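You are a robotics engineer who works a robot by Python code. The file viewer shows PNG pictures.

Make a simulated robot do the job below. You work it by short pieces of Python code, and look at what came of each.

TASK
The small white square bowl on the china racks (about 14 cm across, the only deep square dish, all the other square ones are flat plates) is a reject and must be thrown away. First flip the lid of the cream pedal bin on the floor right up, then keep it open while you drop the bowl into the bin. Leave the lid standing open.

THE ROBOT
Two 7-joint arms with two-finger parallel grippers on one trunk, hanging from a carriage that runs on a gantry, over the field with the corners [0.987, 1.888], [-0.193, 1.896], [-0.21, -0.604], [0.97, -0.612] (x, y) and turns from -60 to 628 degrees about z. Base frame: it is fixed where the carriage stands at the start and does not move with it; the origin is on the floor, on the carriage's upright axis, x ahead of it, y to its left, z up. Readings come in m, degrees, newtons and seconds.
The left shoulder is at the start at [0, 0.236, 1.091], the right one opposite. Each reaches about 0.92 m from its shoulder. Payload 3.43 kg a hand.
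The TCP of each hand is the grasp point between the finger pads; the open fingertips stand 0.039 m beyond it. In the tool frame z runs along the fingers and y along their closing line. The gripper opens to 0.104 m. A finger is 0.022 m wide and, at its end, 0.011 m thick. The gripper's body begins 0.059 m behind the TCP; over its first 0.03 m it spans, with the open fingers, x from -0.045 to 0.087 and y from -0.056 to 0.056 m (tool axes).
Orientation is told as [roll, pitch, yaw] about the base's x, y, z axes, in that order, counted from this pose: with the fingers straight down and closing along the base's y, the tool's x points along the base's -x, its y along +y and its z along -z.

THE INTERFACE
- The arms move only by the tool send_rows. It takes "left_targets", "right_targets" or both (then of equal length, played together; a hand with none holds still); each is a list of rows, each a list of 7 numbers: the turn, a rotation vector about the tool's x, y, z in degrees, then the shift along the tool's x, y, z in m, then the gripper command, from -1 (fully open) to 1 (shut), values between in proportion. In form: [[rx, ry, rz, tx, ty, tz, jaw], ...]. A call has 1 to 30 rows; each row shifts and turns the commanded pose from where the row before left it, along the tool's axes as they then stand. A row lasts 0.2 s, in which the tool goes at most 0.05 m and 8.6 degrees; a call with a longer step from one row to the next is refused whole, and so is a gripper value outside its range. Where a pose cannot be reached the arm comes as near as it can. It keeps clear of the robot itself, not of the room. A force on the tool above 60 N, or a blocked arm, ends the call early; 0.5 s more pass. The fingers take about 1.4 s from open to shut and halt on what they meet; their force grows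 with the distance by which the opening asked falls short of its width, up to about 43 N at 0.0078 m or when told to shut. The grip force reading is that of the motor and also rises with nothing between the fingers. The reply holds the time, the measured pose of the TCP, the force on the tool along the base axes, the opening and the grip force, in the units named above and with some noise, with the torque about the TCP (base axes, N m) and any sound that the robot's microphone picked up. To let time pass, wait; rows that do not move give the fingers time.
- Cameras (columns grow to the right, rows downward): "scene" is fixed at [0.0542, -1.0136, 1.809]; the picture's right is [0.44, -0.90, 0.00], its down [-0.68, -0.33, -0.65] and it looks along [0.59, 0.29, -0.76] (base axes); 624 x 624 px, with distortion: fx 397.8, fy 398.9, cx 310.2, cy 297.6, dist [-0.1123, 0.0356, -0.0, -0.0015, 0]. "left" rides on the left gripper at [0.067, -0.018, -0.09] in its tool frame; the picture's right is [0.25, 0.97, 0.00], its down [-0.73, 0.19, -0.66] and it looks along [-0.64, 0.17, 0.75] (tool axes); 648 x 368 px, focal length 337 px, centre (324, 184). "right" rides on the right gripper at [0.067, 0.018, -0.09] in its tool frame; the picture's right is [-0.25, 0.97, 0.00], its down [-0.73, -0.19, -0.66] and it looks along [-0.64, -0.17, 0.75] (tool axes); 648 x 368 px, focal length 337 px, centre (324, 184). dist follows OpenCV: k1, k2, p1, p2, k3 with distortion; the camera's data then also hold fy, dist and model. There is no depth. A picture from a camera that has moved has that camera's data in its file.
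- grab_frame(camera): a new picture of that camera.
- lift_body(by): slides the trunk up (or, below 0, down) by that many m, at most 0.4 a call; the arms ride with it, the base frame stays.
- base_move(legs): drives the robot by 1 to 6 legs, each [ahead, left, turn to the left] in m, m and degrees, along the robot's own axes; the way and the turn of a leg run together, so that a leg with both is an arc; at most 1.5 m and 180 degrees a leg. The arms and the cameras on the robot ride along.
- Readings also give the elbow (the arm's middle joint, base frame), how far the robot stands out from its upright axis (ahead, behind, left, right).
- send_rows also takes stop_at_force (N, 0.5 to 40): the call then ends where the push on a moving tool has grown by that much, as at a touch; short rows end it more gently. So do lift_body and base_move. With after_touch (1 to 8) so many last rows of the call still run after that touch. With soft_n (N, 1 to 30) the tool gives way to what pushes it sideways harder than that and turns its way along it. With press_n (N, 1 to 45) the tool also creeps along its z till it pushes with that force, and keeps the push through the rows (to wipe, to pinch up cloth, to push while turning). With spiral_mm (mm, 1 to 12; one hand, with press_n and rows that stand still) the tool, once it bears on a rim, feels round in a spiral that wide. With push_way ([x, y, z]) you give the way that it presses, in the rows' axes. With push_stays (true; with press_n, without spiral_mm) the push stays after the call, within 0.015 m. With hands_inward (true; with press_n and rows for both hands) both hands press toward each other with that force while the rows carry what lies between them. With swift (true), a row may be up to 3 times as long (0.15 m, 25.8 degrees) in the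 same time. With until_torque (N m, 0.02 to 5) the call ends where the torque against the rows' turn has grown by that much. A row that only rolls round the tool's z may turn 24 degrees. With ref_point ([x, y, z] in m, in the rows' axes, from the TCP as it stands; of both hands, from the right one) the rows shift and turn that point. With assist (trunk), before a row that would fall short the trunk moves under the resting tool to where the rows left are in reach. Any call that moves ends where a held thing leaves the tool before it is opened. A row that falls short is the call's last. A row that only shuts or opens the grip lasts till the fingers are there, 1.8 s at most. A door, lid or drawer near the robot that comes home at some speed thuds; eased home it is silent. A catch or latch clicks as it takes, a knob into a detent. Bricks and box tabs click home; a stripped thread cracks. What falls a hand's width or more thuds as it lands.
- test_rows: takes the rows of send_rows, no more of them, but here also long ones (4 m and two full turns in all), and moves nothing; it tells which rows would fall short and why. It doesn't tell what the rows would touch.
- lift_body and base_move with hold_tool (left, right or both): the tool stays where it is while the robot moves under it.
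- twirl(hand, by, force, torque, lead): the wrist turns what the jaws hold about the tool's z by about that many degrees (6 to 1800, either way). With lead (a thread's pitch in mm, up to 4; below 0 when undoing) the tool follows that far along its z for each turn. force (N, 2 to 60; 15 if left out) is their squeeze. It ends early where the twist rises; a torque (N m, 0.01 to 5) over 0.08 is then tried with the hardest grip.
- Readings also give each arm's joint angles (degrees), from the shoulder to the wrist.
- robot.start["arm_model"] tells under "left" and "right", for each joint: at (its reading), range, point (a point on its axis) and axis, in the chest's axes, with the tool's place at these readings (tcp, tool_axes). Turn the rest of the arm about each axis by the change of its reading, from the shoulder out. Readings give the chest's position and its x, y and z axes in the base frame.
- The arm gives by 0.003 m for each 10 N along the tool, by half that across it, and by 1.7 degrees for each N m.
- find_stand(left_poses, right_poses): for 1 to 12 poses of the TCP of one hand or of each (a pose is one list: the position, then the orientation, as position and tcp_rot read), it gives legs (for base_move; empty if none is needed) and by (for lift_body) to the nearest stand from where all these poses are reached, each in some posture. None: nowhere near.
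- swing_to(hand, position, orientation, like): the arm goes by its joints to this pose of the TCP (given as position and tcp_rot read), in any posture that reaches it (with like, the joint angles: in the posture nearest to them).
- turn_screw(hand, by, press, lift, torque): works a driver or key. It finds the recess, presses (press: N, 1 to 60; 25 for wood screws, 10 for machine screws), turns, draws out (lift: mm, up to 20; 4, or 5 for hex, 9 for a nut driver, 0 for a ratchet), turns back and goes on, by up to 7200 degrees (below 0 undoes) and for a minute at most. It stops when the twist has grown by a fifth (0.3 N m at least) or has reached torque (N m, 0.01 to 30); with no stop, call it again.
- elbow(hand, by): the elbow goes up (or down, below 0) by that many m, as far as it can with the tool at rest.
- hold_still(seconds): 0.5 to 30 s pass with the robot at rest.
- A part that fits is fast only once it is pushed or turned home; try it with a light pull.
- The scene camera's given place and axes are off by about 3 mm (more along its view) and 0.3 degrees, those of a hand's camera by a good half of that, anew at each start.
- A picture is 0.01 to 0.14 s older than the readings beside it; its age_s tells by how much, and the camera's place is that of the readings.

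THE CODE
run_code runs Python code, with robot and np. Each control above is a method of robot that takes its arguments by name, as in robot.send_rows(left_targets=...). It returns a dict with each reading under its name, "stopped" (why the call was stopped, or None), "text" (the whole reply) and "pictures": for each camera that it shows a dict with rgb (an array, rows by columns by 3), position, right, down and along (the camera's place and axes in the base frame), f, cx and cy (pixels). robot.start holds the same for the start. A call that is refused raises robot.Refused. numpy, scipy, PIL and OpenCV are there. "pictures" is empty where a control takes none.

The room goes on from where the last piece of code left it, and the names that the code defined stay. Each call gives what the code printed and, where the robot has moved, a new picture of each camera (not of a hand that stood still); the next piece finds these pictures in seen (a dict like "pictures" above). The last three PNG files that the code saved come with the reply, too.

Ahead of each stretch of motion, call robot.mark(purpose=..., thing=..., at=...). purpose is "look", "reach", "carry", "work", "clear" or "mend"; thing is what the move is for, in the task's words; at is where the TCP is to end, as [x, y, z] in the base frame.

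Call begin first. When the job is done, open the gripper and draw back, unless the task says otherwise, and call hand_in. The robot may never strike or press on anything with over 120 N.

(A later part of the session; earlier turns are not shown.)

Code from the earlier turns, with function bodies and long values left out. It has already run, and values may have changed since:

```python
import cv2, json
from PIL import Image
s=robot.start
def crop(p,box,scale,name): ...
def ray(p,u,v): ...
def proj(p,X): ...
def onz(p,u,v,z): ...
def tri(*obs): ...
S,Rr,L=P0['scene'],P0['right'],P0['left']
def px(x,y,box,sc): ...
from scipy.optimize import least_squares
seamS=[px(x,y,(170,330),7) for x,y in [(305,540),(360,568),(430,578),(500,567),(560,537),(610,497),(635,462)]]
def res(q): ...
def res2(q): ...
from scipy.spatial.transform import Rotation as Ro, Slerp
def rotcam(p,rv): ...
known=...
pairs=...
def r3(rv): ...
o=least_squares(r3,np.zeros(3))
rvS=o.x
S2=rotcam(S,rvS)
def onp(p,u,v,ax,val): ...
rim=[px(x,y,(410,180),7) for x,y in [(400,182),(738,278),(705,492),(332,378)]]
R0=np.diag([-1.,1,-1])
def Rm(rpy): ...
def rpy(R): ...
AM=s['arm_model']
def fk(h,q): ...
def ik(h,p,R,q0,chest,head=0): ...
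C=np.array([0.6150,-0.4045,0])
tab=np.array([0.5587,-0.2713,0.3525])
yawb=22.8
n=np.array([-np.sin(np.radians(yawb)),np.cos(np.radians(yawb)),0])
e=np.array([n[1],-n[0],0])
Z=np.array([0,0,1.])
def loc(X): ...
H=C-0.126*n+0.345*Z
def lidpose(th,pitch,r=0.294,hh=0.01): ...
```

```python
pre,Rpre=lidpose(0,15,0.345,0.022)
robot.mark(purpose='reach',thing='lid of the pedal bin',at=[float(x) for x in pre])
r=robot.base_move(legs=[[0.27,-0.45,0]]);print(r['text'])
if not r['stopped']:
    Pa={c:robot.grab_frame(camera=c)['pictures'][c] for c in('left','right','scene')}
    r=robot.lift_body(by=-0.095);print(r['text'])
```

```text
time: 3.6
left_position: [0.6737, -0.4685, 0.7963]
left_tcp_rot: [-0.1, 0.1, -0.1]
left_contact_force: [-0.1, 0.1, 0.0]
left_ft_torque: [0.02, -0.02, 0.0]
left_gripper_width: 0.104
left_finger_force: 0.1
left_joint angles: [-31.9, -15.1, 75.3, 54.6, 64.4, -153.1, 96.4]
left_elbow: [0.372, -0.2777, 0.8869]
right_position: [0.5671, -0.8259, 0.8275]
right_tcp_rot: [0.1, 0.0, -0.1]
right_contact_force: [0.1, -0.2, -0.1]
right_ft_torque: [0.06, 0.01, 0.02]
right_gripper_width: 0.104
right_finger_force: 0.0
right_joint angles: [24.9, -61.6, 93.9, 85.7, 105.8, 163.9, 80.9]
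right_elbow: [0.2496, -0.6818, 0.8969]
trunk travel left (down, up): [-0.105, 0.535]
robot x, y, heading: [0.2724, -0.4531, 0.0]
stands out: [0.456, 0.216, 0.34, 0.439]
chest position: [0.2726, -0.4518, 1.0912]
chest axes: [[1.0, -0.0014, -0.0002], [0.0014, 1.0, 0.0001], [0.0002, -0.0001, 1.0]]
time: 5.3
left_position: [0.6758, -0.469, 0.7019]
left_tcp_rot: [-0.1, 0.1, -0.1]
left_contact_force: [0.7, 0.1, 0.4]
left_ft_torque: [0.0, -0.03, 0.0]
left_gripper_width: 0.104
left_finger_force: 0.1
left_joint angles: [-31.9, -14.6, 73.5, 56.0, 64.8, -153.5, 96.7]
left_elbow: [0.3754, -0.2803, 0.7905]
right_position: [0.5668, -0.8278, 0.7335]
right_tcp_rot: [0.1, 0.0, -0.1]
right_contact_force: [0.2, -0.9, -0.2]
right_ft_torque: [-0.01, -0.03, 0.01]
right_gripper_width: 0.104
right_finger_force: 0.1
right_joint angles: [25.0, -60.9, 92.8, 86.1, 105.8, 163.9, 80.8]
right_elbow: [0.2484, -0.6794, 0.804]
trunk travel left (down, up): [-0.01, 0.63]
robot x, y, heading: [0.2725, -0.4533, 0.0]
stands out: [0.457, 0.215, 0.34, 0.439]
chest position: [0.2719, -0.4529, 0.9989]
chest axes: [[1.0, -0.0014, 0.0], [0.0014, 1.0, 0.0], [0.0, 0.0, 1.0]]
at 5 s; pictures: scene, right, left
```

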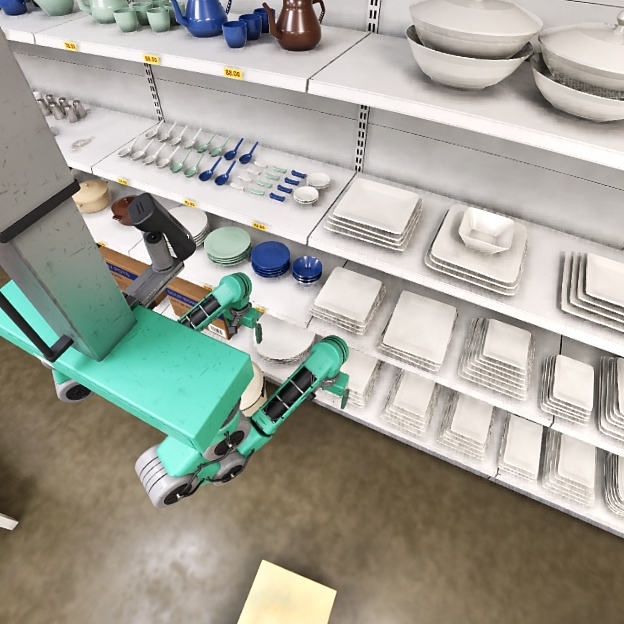

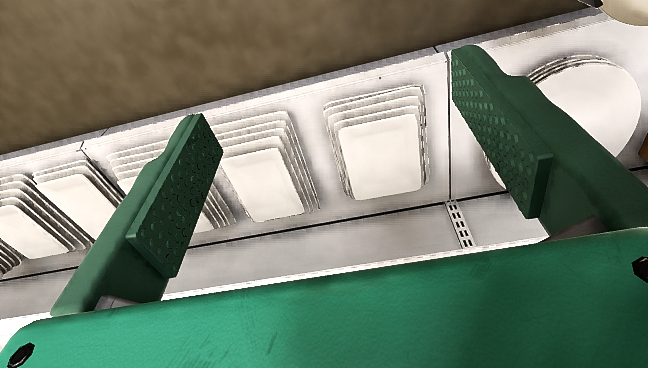

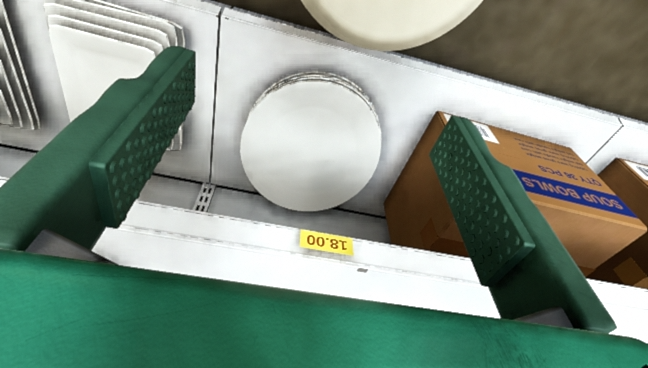

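```python
def jaw(w): return float(np.clip(1-2*w/0.104,-1,1))
def cur(h,rr=None):
    rr=rr or r; return np.array(rr[h+'_position']),Rm(rr[h+'_tcp_rot'])
def torows(p,R,poses):
    rows=[]
    for p1,R1,j in poses:
        rows.append([float(x) for x in np.r_[np.degrees(Ro.from_matrix(R.T@R1).as_rotvec()),R.T@(p1-p),j]]);p,R=p1,R1
    return rows
def bez(P,t):
    P=[np.array(x,float) for x in P]
    while len(P)>1: P=[a*(1-t)+b*t for a,b in zip(P[:-1],P[1:])]
    return P[0]
def ease(N,k=0.6):
    t=np.arange(1,N+1)/N; return t-k*np.sin(2*np.pi*t)/(2*np.pi)
def curve(P,Ra,Rb,N,j,k=0.6):
    sl=Slerp([0,1],Ro.from_matrix([Ra,Rb]))
    return [(bez(P,t),sl(np.clip(t,0,1)).as_matrix(),j) for t in ease(N,k)]
def mx(rows):
    a=np.array(rows);return np.linalg.norm(a[:,:3],axis=1).max(),np.linalg.norm(a[:,3:6],axis=1).max()
Pb=dict(seen)
p,R=cur('left')
poses=curve([p,[0.56,-0.27,0.66],pre+0.03*n+0.10*Z,pre],R,Rpre,18,jaw(0.028))
rows=torows(p,R,poses);print(mx(rows))
t=robot.test_rows(left_targets=rows);print(t['text'])
for a in poses: print(loc(a[0]))
```

```text
(np.float64(6.867461435808625), np.float64(0.0457832586739077))
every row is in reach
[ 0.0291 -0.0675  0.6988]
[ 0.0268 -0.0499  0.6946]
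[ 0.0242 -0.0281  0.6883]
[ 0.021  -0.0014  0.6789]
[0.0174 0.0302 0.665 ]
[0.0137 0.065  0.6458]
[0.0101 0.1009 0.6207]
[0.0069 0.135  0.5903]
[0.0044 0.1649 0.5562]
[0.0026 0.1887 0.5208]
[0.0014 0.2058 0.4866]
[0.0007 0.2165 0.4559]
[0.0003 0.2221 0.43  ]
[0.0001 0.224  0.4095]
[0.     0.2237 0.394 ]
[0.     0.2225 0.3826]
[0.     0.2209 0.374 ]
[0.    0.219 0.367]
at 5 s; pictures: scene
```

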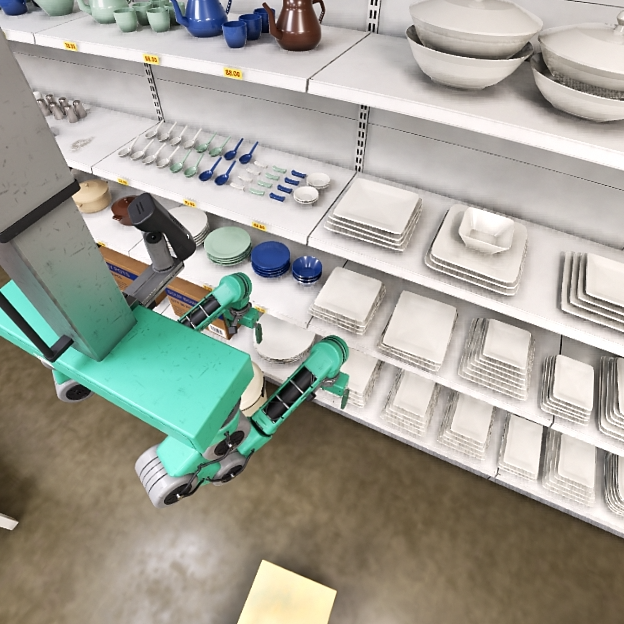

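```python
robot.mark(purpose='reach',thing='lid of the pedal bin',at=[float(x) for x in pre])
r=robot.send_rows(left_targets=rows);print(r['text']);print(pre,rpy(Rpre))
L1=robot.grab_frame(camera='left')['pictures']['left']
def W(a,b,c): return C+a*e+b*n+c*Z
def overlay(p,lines,name,sc=2,box=None):
    box=box or (0,0,p['rgb'].shape[1],p['rgb'].shape[0])
    im=np.array(Image.fromarray(p['rgb']).crop(box).resize((int((box[2]-box[0])*sc),int((box[3]-box[1])*sc)),Image.BICUBIC))
    for X in lines:
        X=np.atleast_2d(X);X=X[(X-p['position'])@p['along']>0.01]
        for u,v in proj(p,X):
            if abs(u)<5000 and abs(v)<5000: cv2.circle(im,(int((u+.5-box[0])*sc),int((v+.5-box[1])*sc)),2,(255,0,0),-1)
    Image.fromarray(im).save(name)
circ=np.array([W(0.1232*np.cos(a),0.1232*np.sin(a),0.340) for a in np.linspace(0,2*np.pi,60)])
tabl=np.array([W(a,0.1446,0.3525) for a in np.linspace(-0.034,0.034,8)])
overlay(L1,[circ,tabl],'a.png')
```

```text
time: 9.5
left_position: [0.5305, -0.202, 0.3664]
left_tcp_rot: [-74.9, -0.1, 22.7]
left_contact_force: [-0.1, -0.3, 0.1]
left_ft_torque: [-0.02, 0.0, -0.04]
left_gripper_width: 0.0277
left_finger_force: 0.0
left_joint angles: [49.4, -19.9, 25.5, 46.5, 105.3, -125.1, -0.4]
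left_elbow: [0.2736, -0.218, 0.6822]
right_position: [0.567, -0.8277, 0.7333]
right_tcp_rot: [0.1, 0.0, -0.1]
right_contact_force: [0.3, 0.8, 0.7]
right_ft_torque: [0.01, -0.02, -0.01]
right_gripper_width: 0.104
right_finger_force: 0.1
right_joint angles: [25.0, -62.3, 95.3, 85.2, 105.5, 164.2, 80.5]
right_elbow: [0.2517, -0.6768, 0.8008]
left joints allow a turn about the tool's z of: [170.0, -190.0]
trunk travel left (down, up): [-0.01, 0.63]
robot x, y, heading: [0.2725, -0.4532, 0.0]
stands out: [0.35, 0.217, 0.504, 0.439]
chest position: [0.2731, -0.4535, 0.9937]
chest axes: [[1.0, -0.0014, 0.0001], [0.0014, 1.0, 0.0001], [-0.0001, -0.0001, 1.0]]
[ 0.5301 -0.2026  0.367 ] [-75.   -0.   22.8]
at 9 s; pictures: scene, left, a.png
```

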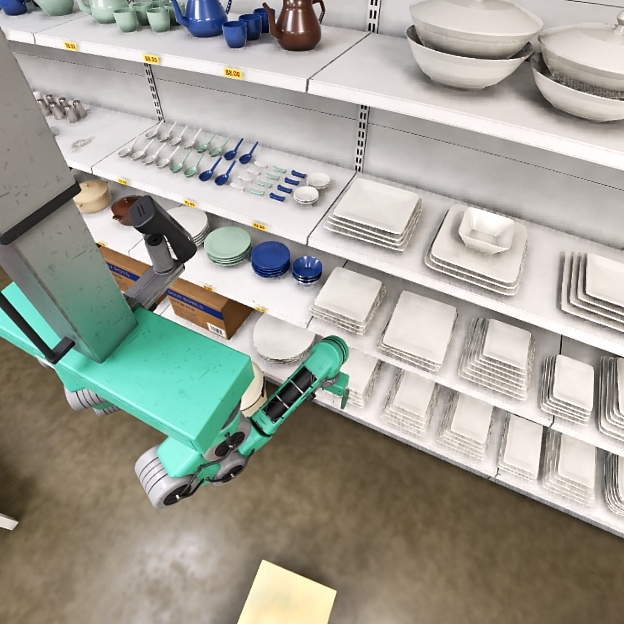

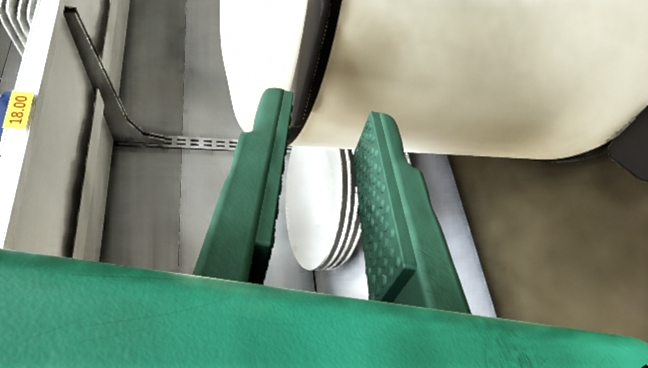

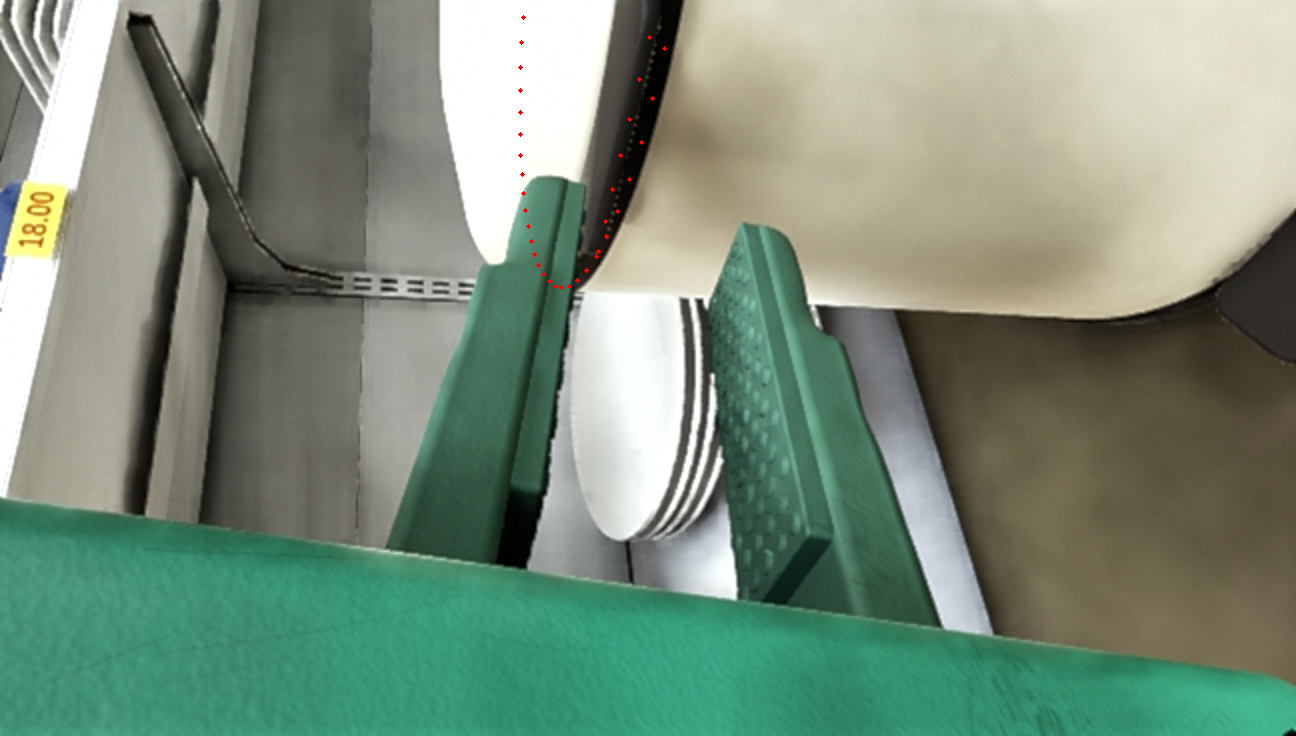

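```python
def gam(p,g=0.45):
    q=dict(p);q['rgb']=(255*(p['rgb']/255.)**g).astype(np.uint8);return q
def avg(cam,N=5):
    ps=[robot.grab_frame(camera=cam)['pictures'][cam] for i in range(N)]
    q=dict(ps[0]);q['rgb']=np.mean([x['rgb'] for x in ps],0).astype(np.uint8)
    for k in('position','right','down','along'): q[k]=np.mean([x[k] for x in ps],0)
    return q
overlay(gam(L1),[],'a.png',6,(210,0,380,160))
overlay(gam(L1),[circ,tabl,tabl-0.008*Z],'b.png',6,(210,0,380,160))
print(loc(L1['position']))
```

```text
[-0.0667  0.3026  0.4065]
at 9 s; pictures: a.png, b.png
```

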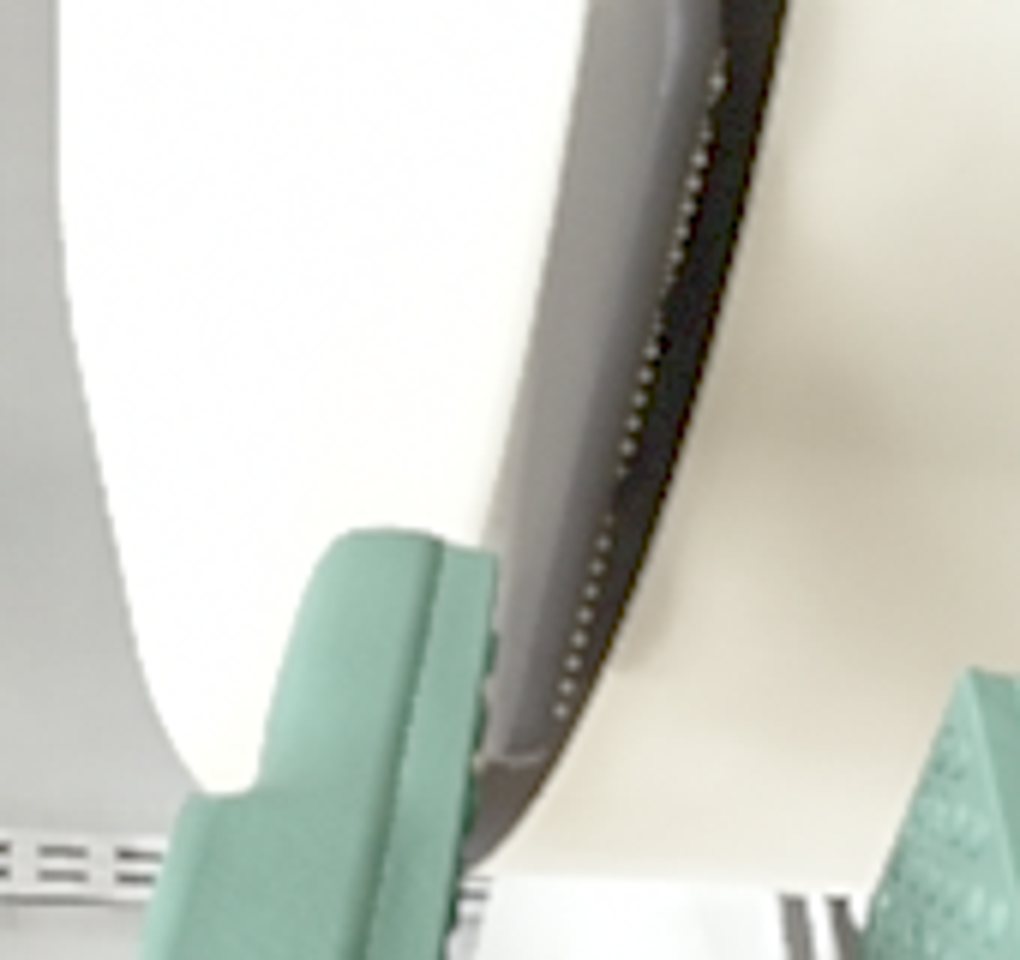

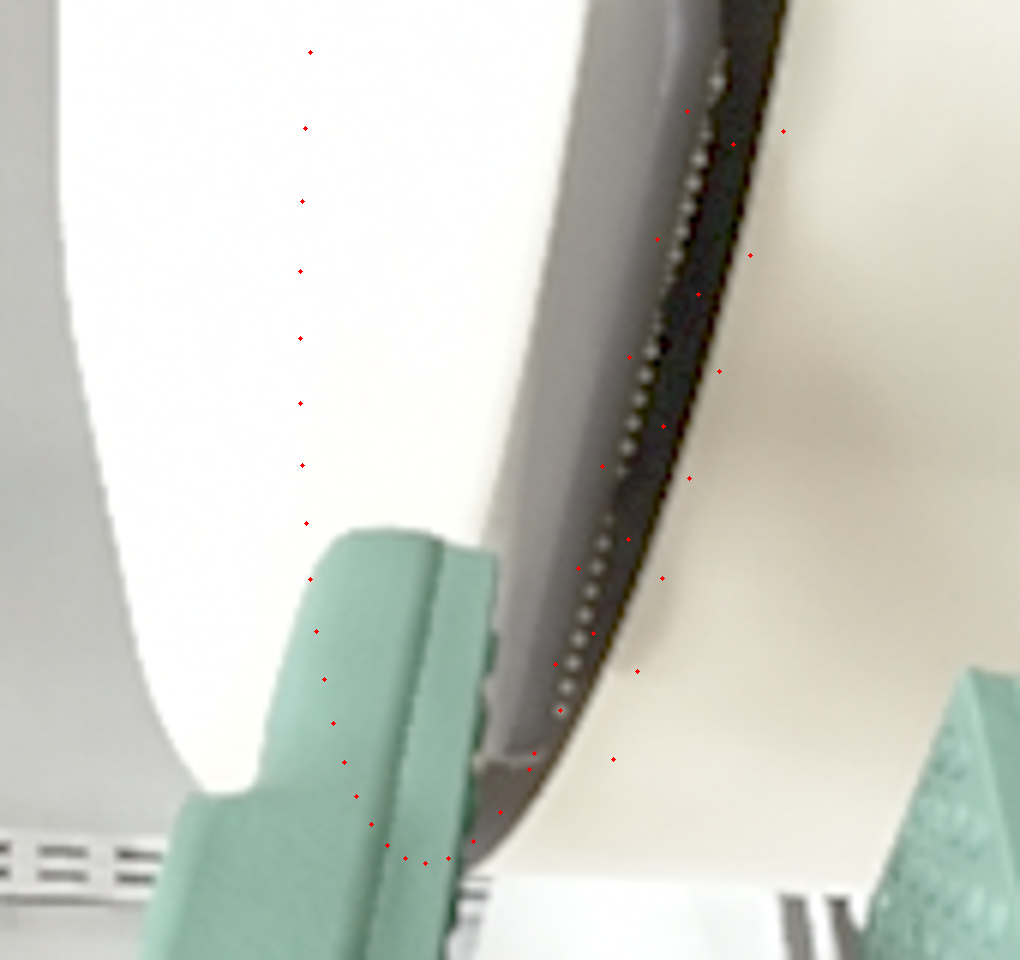

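```python
for x,y in[(585,10),(565,160),(535,300),(505,430),(482,535)]:
    print('join',loc(onz(L1,*px(x,y,(210,0),6),0.3555)))
for x,y in[(785,10),(755,200),(700,410),(620,630),(520,810)]:
    X=loc(onz(L1,*px(x,y,(210,0),6),0.3375));print('ring',X,np.hypot(*X[:2]))
for x,y in[(515,25),(570,105),(610,180),(648,280)]:
    print('join L',loc(onz(L,*px(x,y,(0,0),5),0.3555)))
for x,y in[(610,40),(660,145),(710,245)]:
    print('edge L',loc(onz(L,*px(x,y,(0,0),5),0.350)))
for x,y in[(220,665),(300,740),(355,820),(380,885)]:
    print('join R',loc(onz(Rr,*px(x,y,(365,15),8),0.3555)))
for x,y in[(335,635),(395,725),(452,815)]:
    print('edge R',loc(onz(Rr,*px(x,y,(365,15),8),0.353)))
def circle(rad,z,c=(0,0),N=70): return np.array([W(c[0]+rad*np.cos(a),c[1]+rad*np.sin(a),z) for a in np.linspace(0,2*np.pi,N)])
ls=[circle(0.122,0.36),circle(0.11,0.372)]
overlay(L1,ls,'a.png',5,(190,0,380,160))
overlay(Rr,ls,'b.png',6,(270,70,430,200))
overlay(gam(Pb['right'],0.7),[np.array([H+a*e for a in np.linspace(-.036,.036,7)])],'c.png',8,(548,0,648,60))
```

```text
join [-0.0243  0.1215  0.3555]
join [-0.0132  0.1247  0.3555]
join [-0.0008  0.1243  0.3555]
join [0.0121 0.1232 0.3555]
join [0.0233 0.1227 0.3555]
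ring [-0.0272  0.1195  0.3375] 0.12260244265055525
ring [-0.0127  0.1244  0.3375] 0.12500860227976202
ring [0.0069 0.1246 0.3375] 0.12483907709849523
ring [0.0344 0.1187 0.3375] 0.1235451354069998
ring [0.0704 0.1006 0.3375] 0.12276394957486711
join L [-0.0386  0.1221  0.3555]
join L [-0.0165  0.126   0.3555]
join L [0.0049 0.1264 0.3555]
join L [0.0346 0.1222 0.3555]
edge L [-0.0302  0.1437  0.35  ]
edge L [-0.0012  0.1433  0.35  ]
edge L [0.0287 0.1436 0.35  ]
join R [-0.0397  0.1202  0.3555]
join R [-0.0121  0.1254  0.3555]
join R [0.0143 0.1256 0.3555]
join R [0.0337 0.122  0.3555]
edge R [-0.029   0.1441  0.353 ]
edge R [-0.0007  0.1444  0.353 ]
edge R [0.0286 0.1442 0.353 ]
at 9 s; pictures: a.png, b.png, c.png
```

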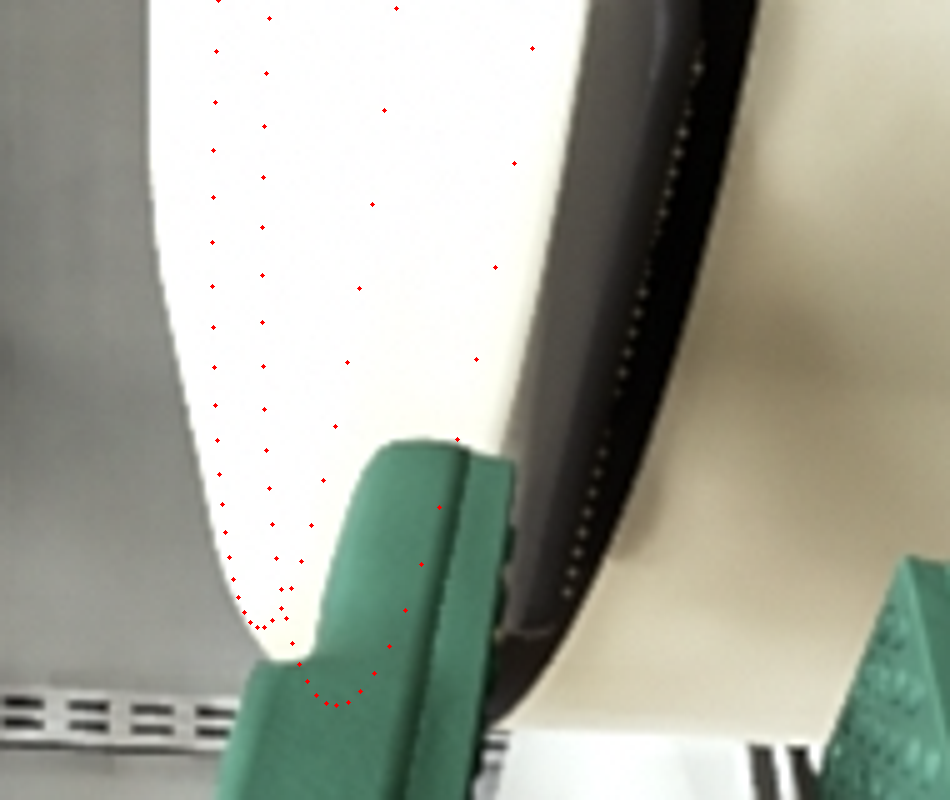

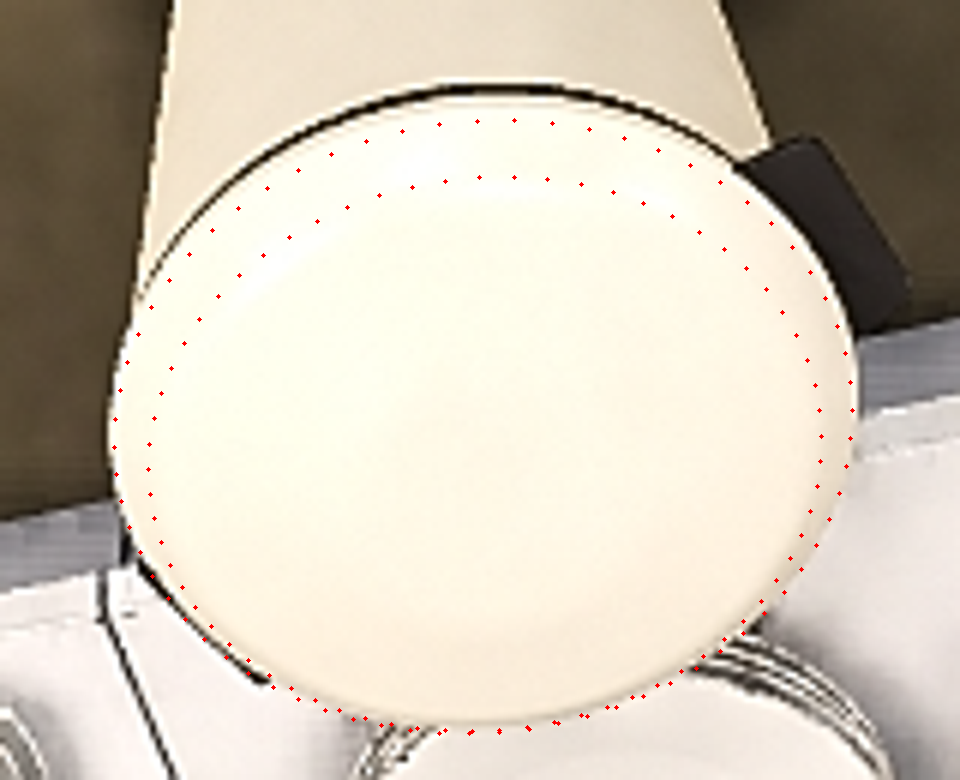

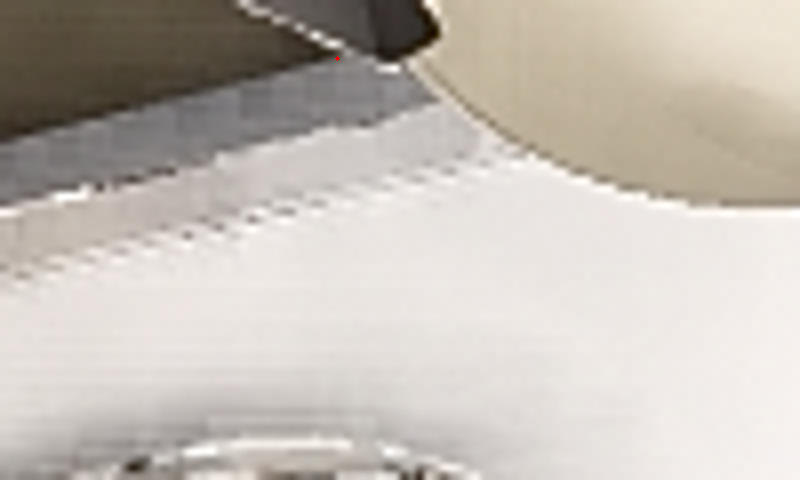

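```python
g0=W(0,0.164,0.3658)
robot.mark(purpose='reach',thing='lid of the pedal bin',at=[float(x) for x in g0])
rows=torows(pre,Rpre,curve([pre,g0],Rpre,Rpre,5,jaw(0.028),0))
r=robot.send_rows(left_targets=rows,stop_at_force=3);print(r['text'])
L2=robot.grab_frame(camera='left')['pictures']['left']
print(loc(r['left_position']))
overlay(gam(L2,0.6),[tabl],'a.png',4,(200,0,460,260))
```

```text
time: 12.1
left_position: [0.5525, -0.2518, 0.3653]
left_tcp_rot: [-74.7, -0.1, 22.7]
left_contact_force: [0.1, 0.9, 0.0]
left_ft_torque: [0.0, -0.02, -0.02]
left_gripper_width: 0.0277
left_finger_force: 0.1
left_joint angles: [38.1, -23.0, 25.0, 49.9, 105.6, -112.6, -3.8]
left_elbow: [0.2586, -0.2311, 0.6822]
right_position: [0.5669, -0.8279, 0.7333]
right_tcp_rot: [0.1, 0.0, -0.1]
right_contact_force: [-0.6, 0.0, 0.4]
right_ft_torque: [-0.02, 0.02, 0.0]
right_gripper_width: 0.104
right_finger_force: 0.2
right_joint angles: [24.9, -62.3, 95.3, 85.2, 105.5, 164.2, 80.5]
right_elbow: [0.2517, -0.6768, 0.8008]
left joints allow a turn about the tool's z of: [170.0, -190.0]
trunk travel left (down, up): [-0.01, 0.63]
robot x, y, heading: [0.2725, -0.4532, 0.0]
stands out: [0.35, 0.217, 0.453, 0.44]
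chest position: [0.273, -0.4536, 0.9937]
chest axes: [[1.0, -0.0014, 0.0001], [0.0014, 1.0, -0.0001], [-0.0001, 0.0001, 1.0]]
[0.0016 0.165  0.3653]
at 12 s; pictures: scene, left, a.png
```

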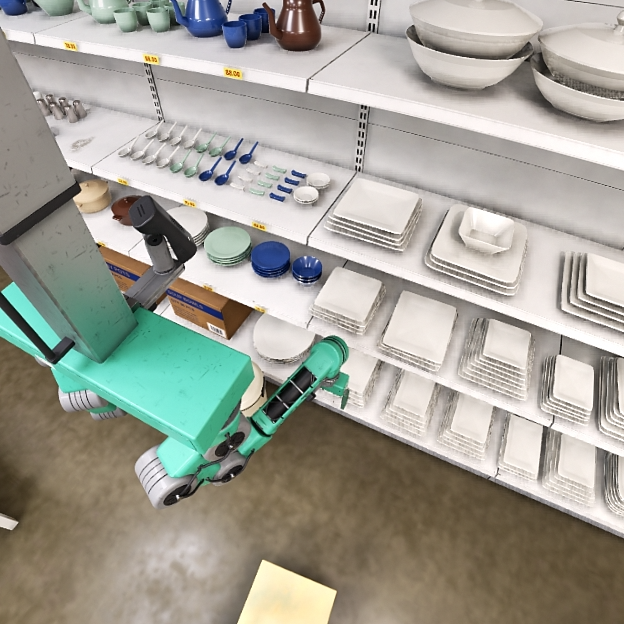

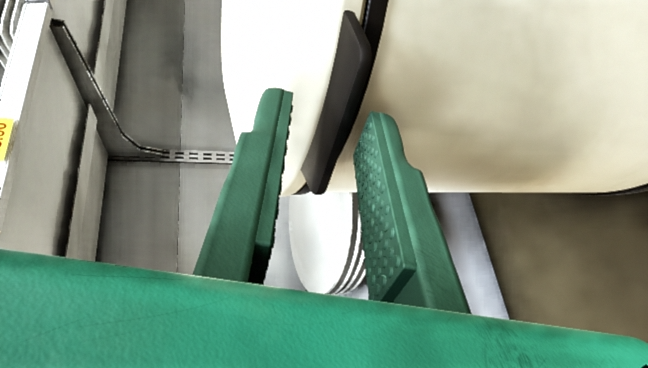

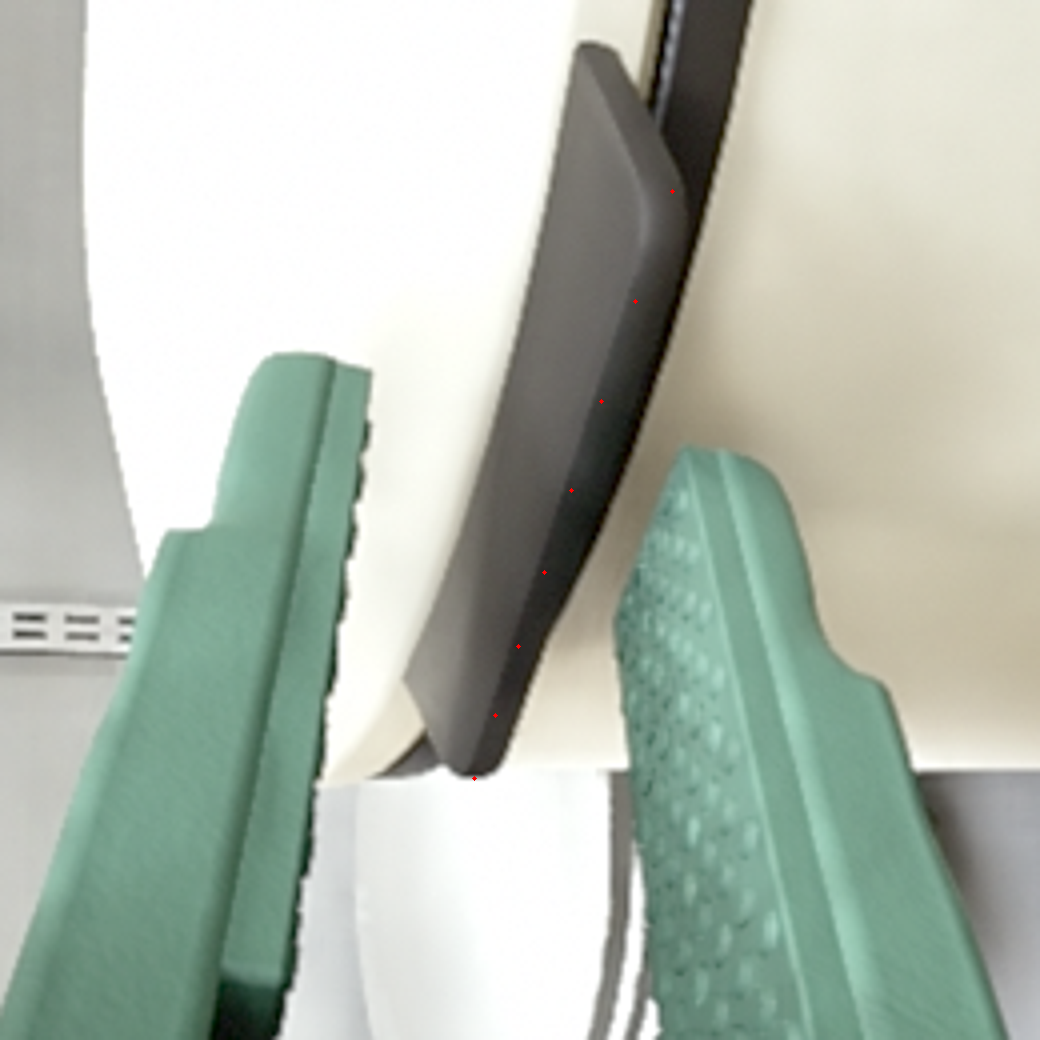

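```python
hn,hz=-0.128,0.346
Kt=np.array([0,0.014,0.0245])
def arc(th,dr=0):
    t=np.radians(th);u=n*np.cos(t)+Z*np.sin(t);w=-n*np.sin(t)+Z*np.cos(t)
    K=W(0,hn,hz)+(0.1446-hn+dr)*u+(0.350-hz)*w
    R=Rm([-(90-(15+th-10*th/85)),0,yawb]);return K-R@Kt,R
print(loc(arc(0)[0]))
poses=[(*arc(45*t),jaw(0.028)) for t in ease(12,0.7)]
rows=torows(g0,Rpre,poses);print(mx(rows))
t=robot.test_rows(left_targets=rows);print(t['text'])
if 'every row' in t['text']:
    robot.mark(purpose='work',thing='lid of the pedal bin',at=[float(x) for x in arc(90)[0]])
    r=robot.send_rows(left_targets=rows);print(r['text']);cmdL=poses[-1]
    L3=robot.grab_frame(camera='left')['pictures']['left']
    def lidpts(X,th):
        Hh=W(0,hn,hz);return (X-Hh)@Ro.from_rotvec(e*np.radians(th)).as_matrix().T+Hh
    overlay(gam(L3,0.6),[lidpts(tabl,45)],'a.png',4,(200,0,460,260))
    print(r['left_position']-cmdL[0])
```

```text
[-0.      0.1646  0.3699]
(np.float64(5.5206091356153175), np.float64(0.03186061678699151))
every row is in reach
time: 14.9
left_position: [0.5885, -0.3442, 0.5683]
left_tcp_rot: [-35.0, -0.1, 23.0]
left_contact_force: [0.8, 0.5, -0.4]
left_ft_torque: [0.05, 0.03, 0.04]
left_gripper_width: 0.0279
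left_finger_force: 0.0
left_joint angles: [-2.9, -58.3, 54.7, 99.4, 60.7, -96.3, 53.9]
left_elbow: [0.162, -0.2117, 0.7438]
right_position: [0.5667, -0.8276, 0.7332]
right_tcp_rot: [0.1, 0.0, -0.1]
right_contact_force: [-0.6, -0.1, -0.7]
right_ft_torque: [-0.04, 0.0, 0.01]
right_gripper_width: 0.104
right_finger_force: 0.1
right_joint angles: [24.9, -62.3, 95.3, 85.2, 105.5, 164.2, 80.5]
right_elbow: [0.2517, -0.6768, 0.8008]
left joints allow a turn about the tool's z of: [230.0, -120.0]
trunk travel left (down, up): [-0.01, 0.63]
robot x, y, heading: [0.2725, -0.4533, 0.0]
stands out: [0.35, 0.217, 0.31, 0.439]
chest position: [0.2729, -0.4534, 0.9937]
chest axes: [[1.0, -0.0014, 0.0], [0.0014, 1.0, 0.0001], [0.0, -0.0001, 1.0]]
[-0.0014  0.0007 -0.0014]
at 15 s; pictures: scene, left, a.png
```

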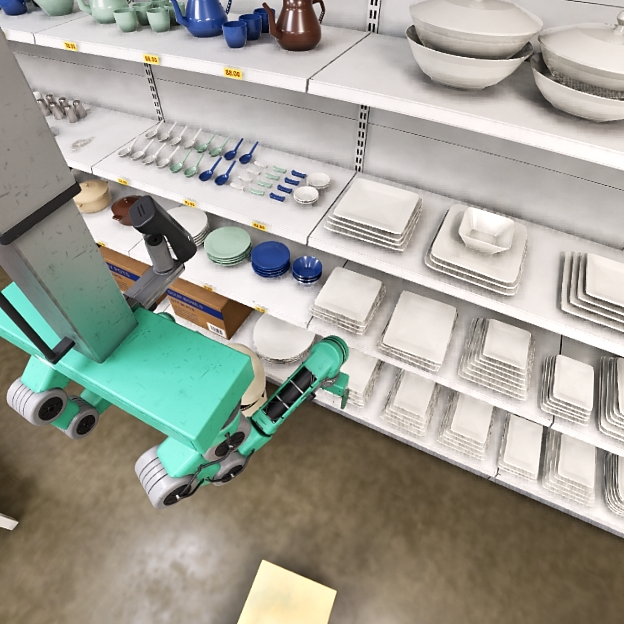

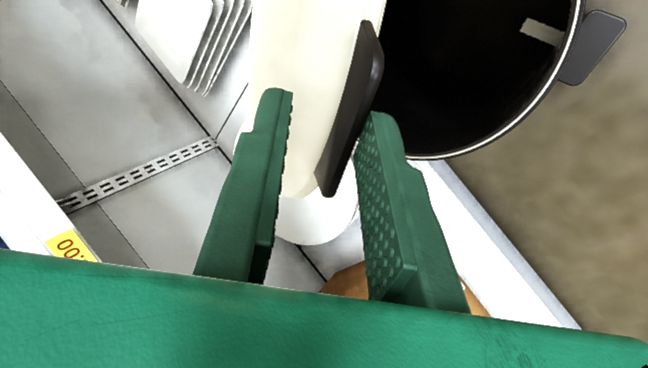

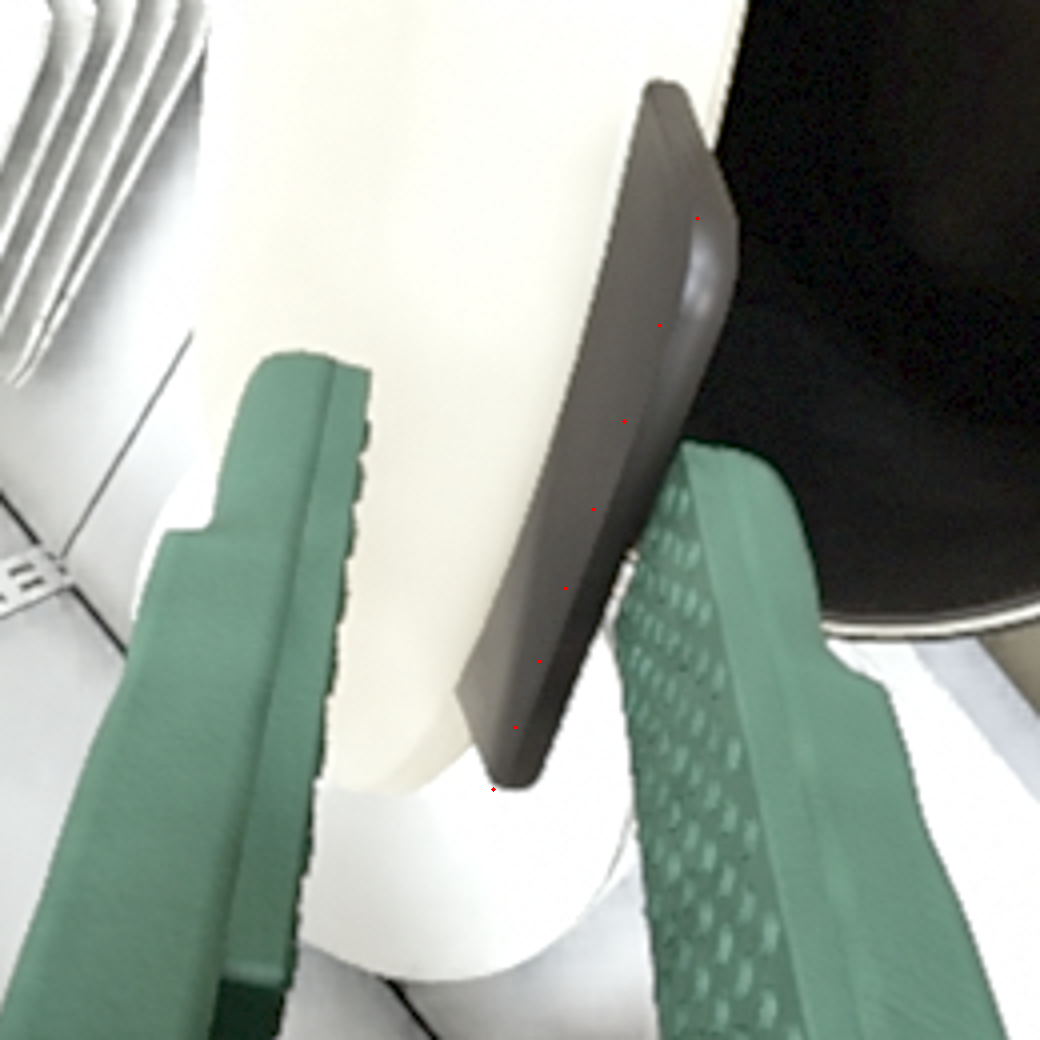

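```python
poses=[(*arc(45+43*t),jaw(0.028)) for t in ease(13,0.8)]
rows=torows(cmdL[0],cmdL[1],poses);print(mx(rows))
t=robot.test_rows(left_targets=rows);print(t['text'])
if 'every row' in t['text']:
    r=robot.send_rows(left_targets=rows);print(r['text']);cmdL=poses[-1]
    L4=robot.grab_frame(camera='left')['pictures']['left']
    overlay(gam(L4,0.6),[lidpts(tabl,88),circle(0.1232,0.345)],'a.png',2)
    overlay(gam(L3,0.5),[circle(0.1232,0.345),circle(0.11,0.345)],'b.png',3,(350,0,648,200))
    print(r['left_position']-cmdL[0])
```

```text
(np.float64(5.230734130344217), np.float64(0.030314510592692093))
every row is in reach
time: 18.1
left_position: [0.6667, -0.5306, 0.6403]
left_tcp_rot: [2.4, -0.1, 23.0]
left_contact_force: [0.6, 0.7, -0.6]
left_ft_torque: [0.02, 0.02, -0.04]
left_gripper_width: 0.0274
left_finger_force: 0.1
left_joint angles: [-38.9, -7.9, 71.0, 42.4, 50.7, -137.4, 113.6]
left_elbow: [0.3817, -0.3049, 0.79]
right_position: [0.5664, -0.8276, 0.7331]
right_tcp_rot: [0.1, 0.0, -0.1]
right_contact_force: [0.0, 0.0, -0.7]
right_ft_torque: [-0.02, 0.02, 0.01]
right_gripper_width: 0.104
right_finger_force: 0.0
right_joint angles: [25.0, -62.5, 95.6, 85.0, 105.4, 164.4, 80.4]
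right_elbow: [0.2517, -0.6768, 0.8008]
left joints allow a turn about the tool's z of: [300.0, -60.0]
trunk travel left (down, up): [-0.006, 0.634]
robot x, y, heading: [0.2725, -0.4532, 0.0]
stands out: [0.453, 0.218, 0.336, 0.439]
chest position: [0.272, -0.4527, 0.9924]
chest axes: [[1.0, -0.0014, -0.0002], [0.0014, 1.0, 0.0002], [0.0002, -0.0002, 1.0]]
[-0.0016  0.0007 -0.0021]
at 18 s; pictures: scene, left, a.png, b.png
```

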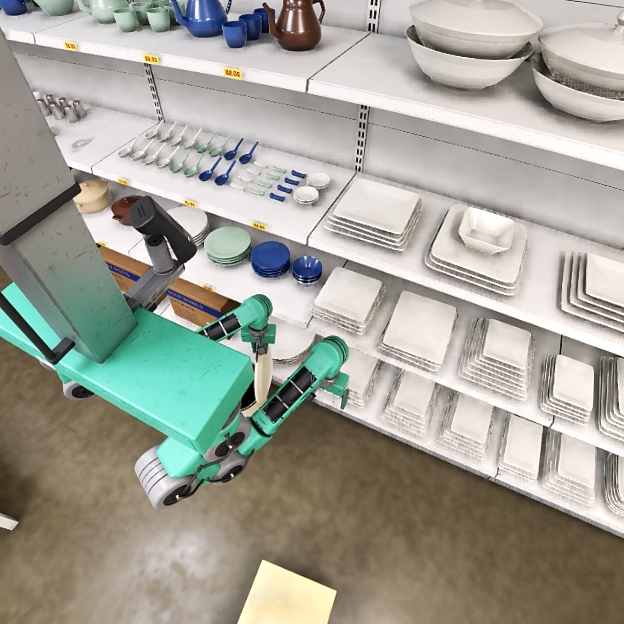

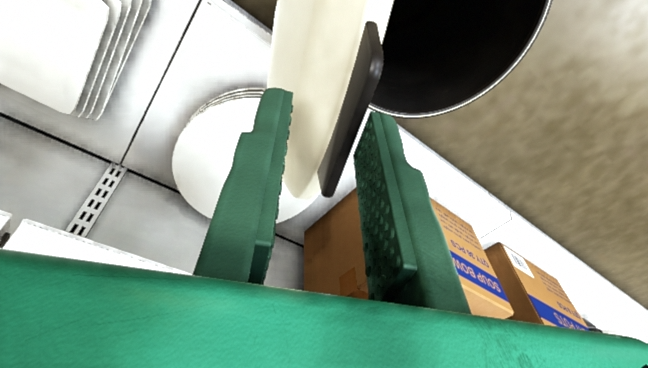

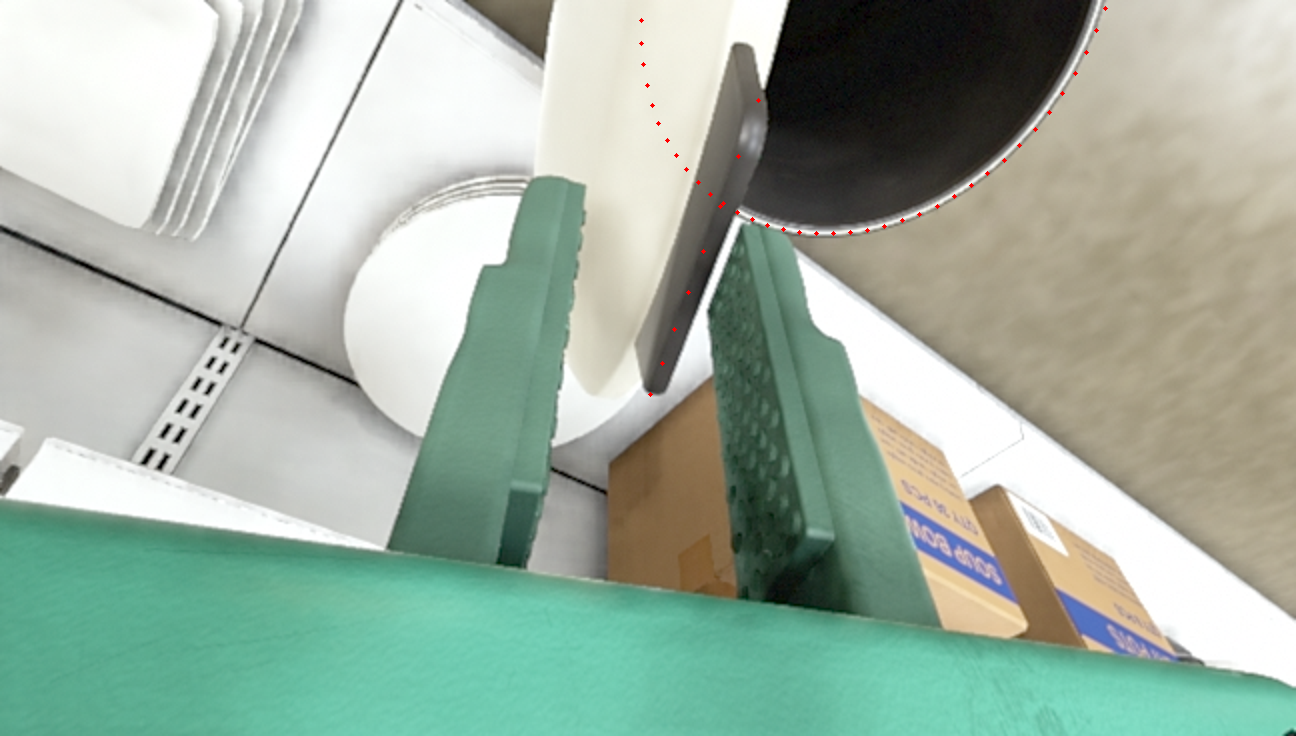

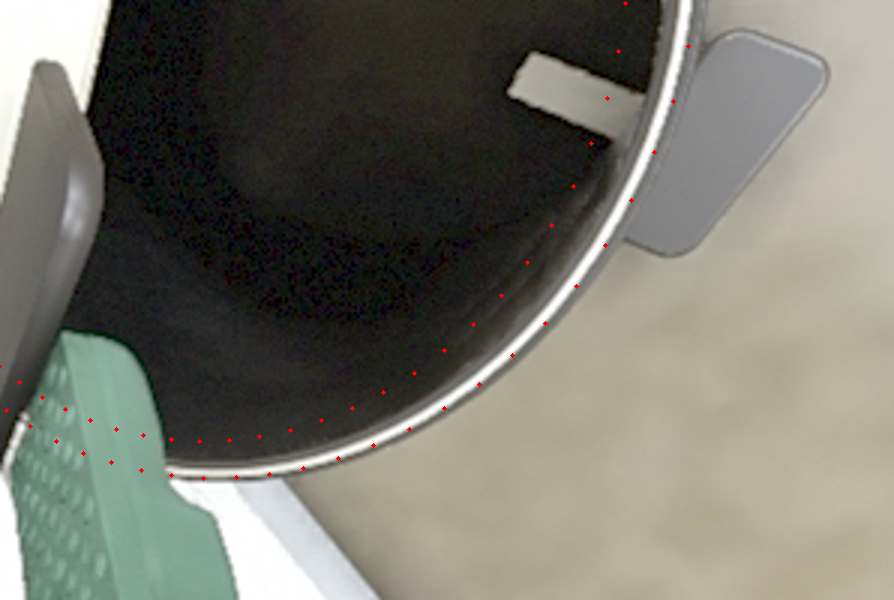

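```python
poses=[(*arc(th),jaw(0.028)) for th in (90,92,94,96,98)]
rows=torows(cmdL[0],cmdL[1],poses);print(mx(rows))
t=robot.test_rows(left_targets=rows);print(t['text'])
if 'every row' in t['text']:
    robot.mark(purpose='work',thing='lid of the pedal bin',at=[float(x) for x in poses[-1][0]])
    r=robot.send_rows(left_targets=rows,stop_at_force=2.5);print(r['text']);cmdL=poses[-1]
    L5=robot.grab_frame(camera='left')['pictures']['left']
    overlay(gam(L5,0.6),[lidpts(tabl,98),circle(0.1232,0.345)],'a.png',2)
    print(r['left_position']-cmdL[0])
```

```text
(np.float64(1.7647058823529431), np.float64(0.010259735651941845))
every row is in reach
time: 20.0
left_position: [0.678, -0.5536, 0.6405]
left_tcp_rot: [7.5, -0.1, 23.0]
left_contact_force: [-0.6, 0.4, 0.7]
left_ft_torque: [0.05, 0.02, 0.03]
left_gripper_width: 0.028
left_finger_force: 0.0
left_joint angles: [-41.0, 4.0, 66.4, 31.8, 50.1, -139.7, 116.8]
left_elbow: [0.407, -0.3321, 0.8104]
right_position: [0.5666, -0.8276, 0.7331]
right_tcp_rot: [0.1, 0.0, -0.1]
right_contact_force: [0.4, 0.0, 0.1]
right_ft_torque: [0.01, 0.02, -0.02]
right_gripper_width: 0.104
right_finger_force: 0.0
right_joint angles: [25.0, -62.5, 95.6, 85.0, 105.4, 164.4, 80.4]
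right_elbow: [0.2517, -0.6768, 0.8008]
left joints allow a turn about the tool's z of: [300.0, -60.0]
trunk travel left (down, up): [-0.005, 0.635]
robot x, y, heading: [0.2725, -0.4533, 0.0]
stands out: [0.472, 0.218, 0.336, 0.439]
chest position: [0.2721, -0.4527, 0.9924]
chest axes: [[1.0, -0.0015, -0.0001], [0.0015, 1.0, 0.0002], [0.0001, -0.0002, 1.0]]
stopped in row 4 (left hand): the force on the tool changed by as much as was asked; the commanded pose now lies on the row's line, as far along as the tool got
[-0.01    0.0247  0.0039]
at 20 s; pictures: scene, left, a.png
```

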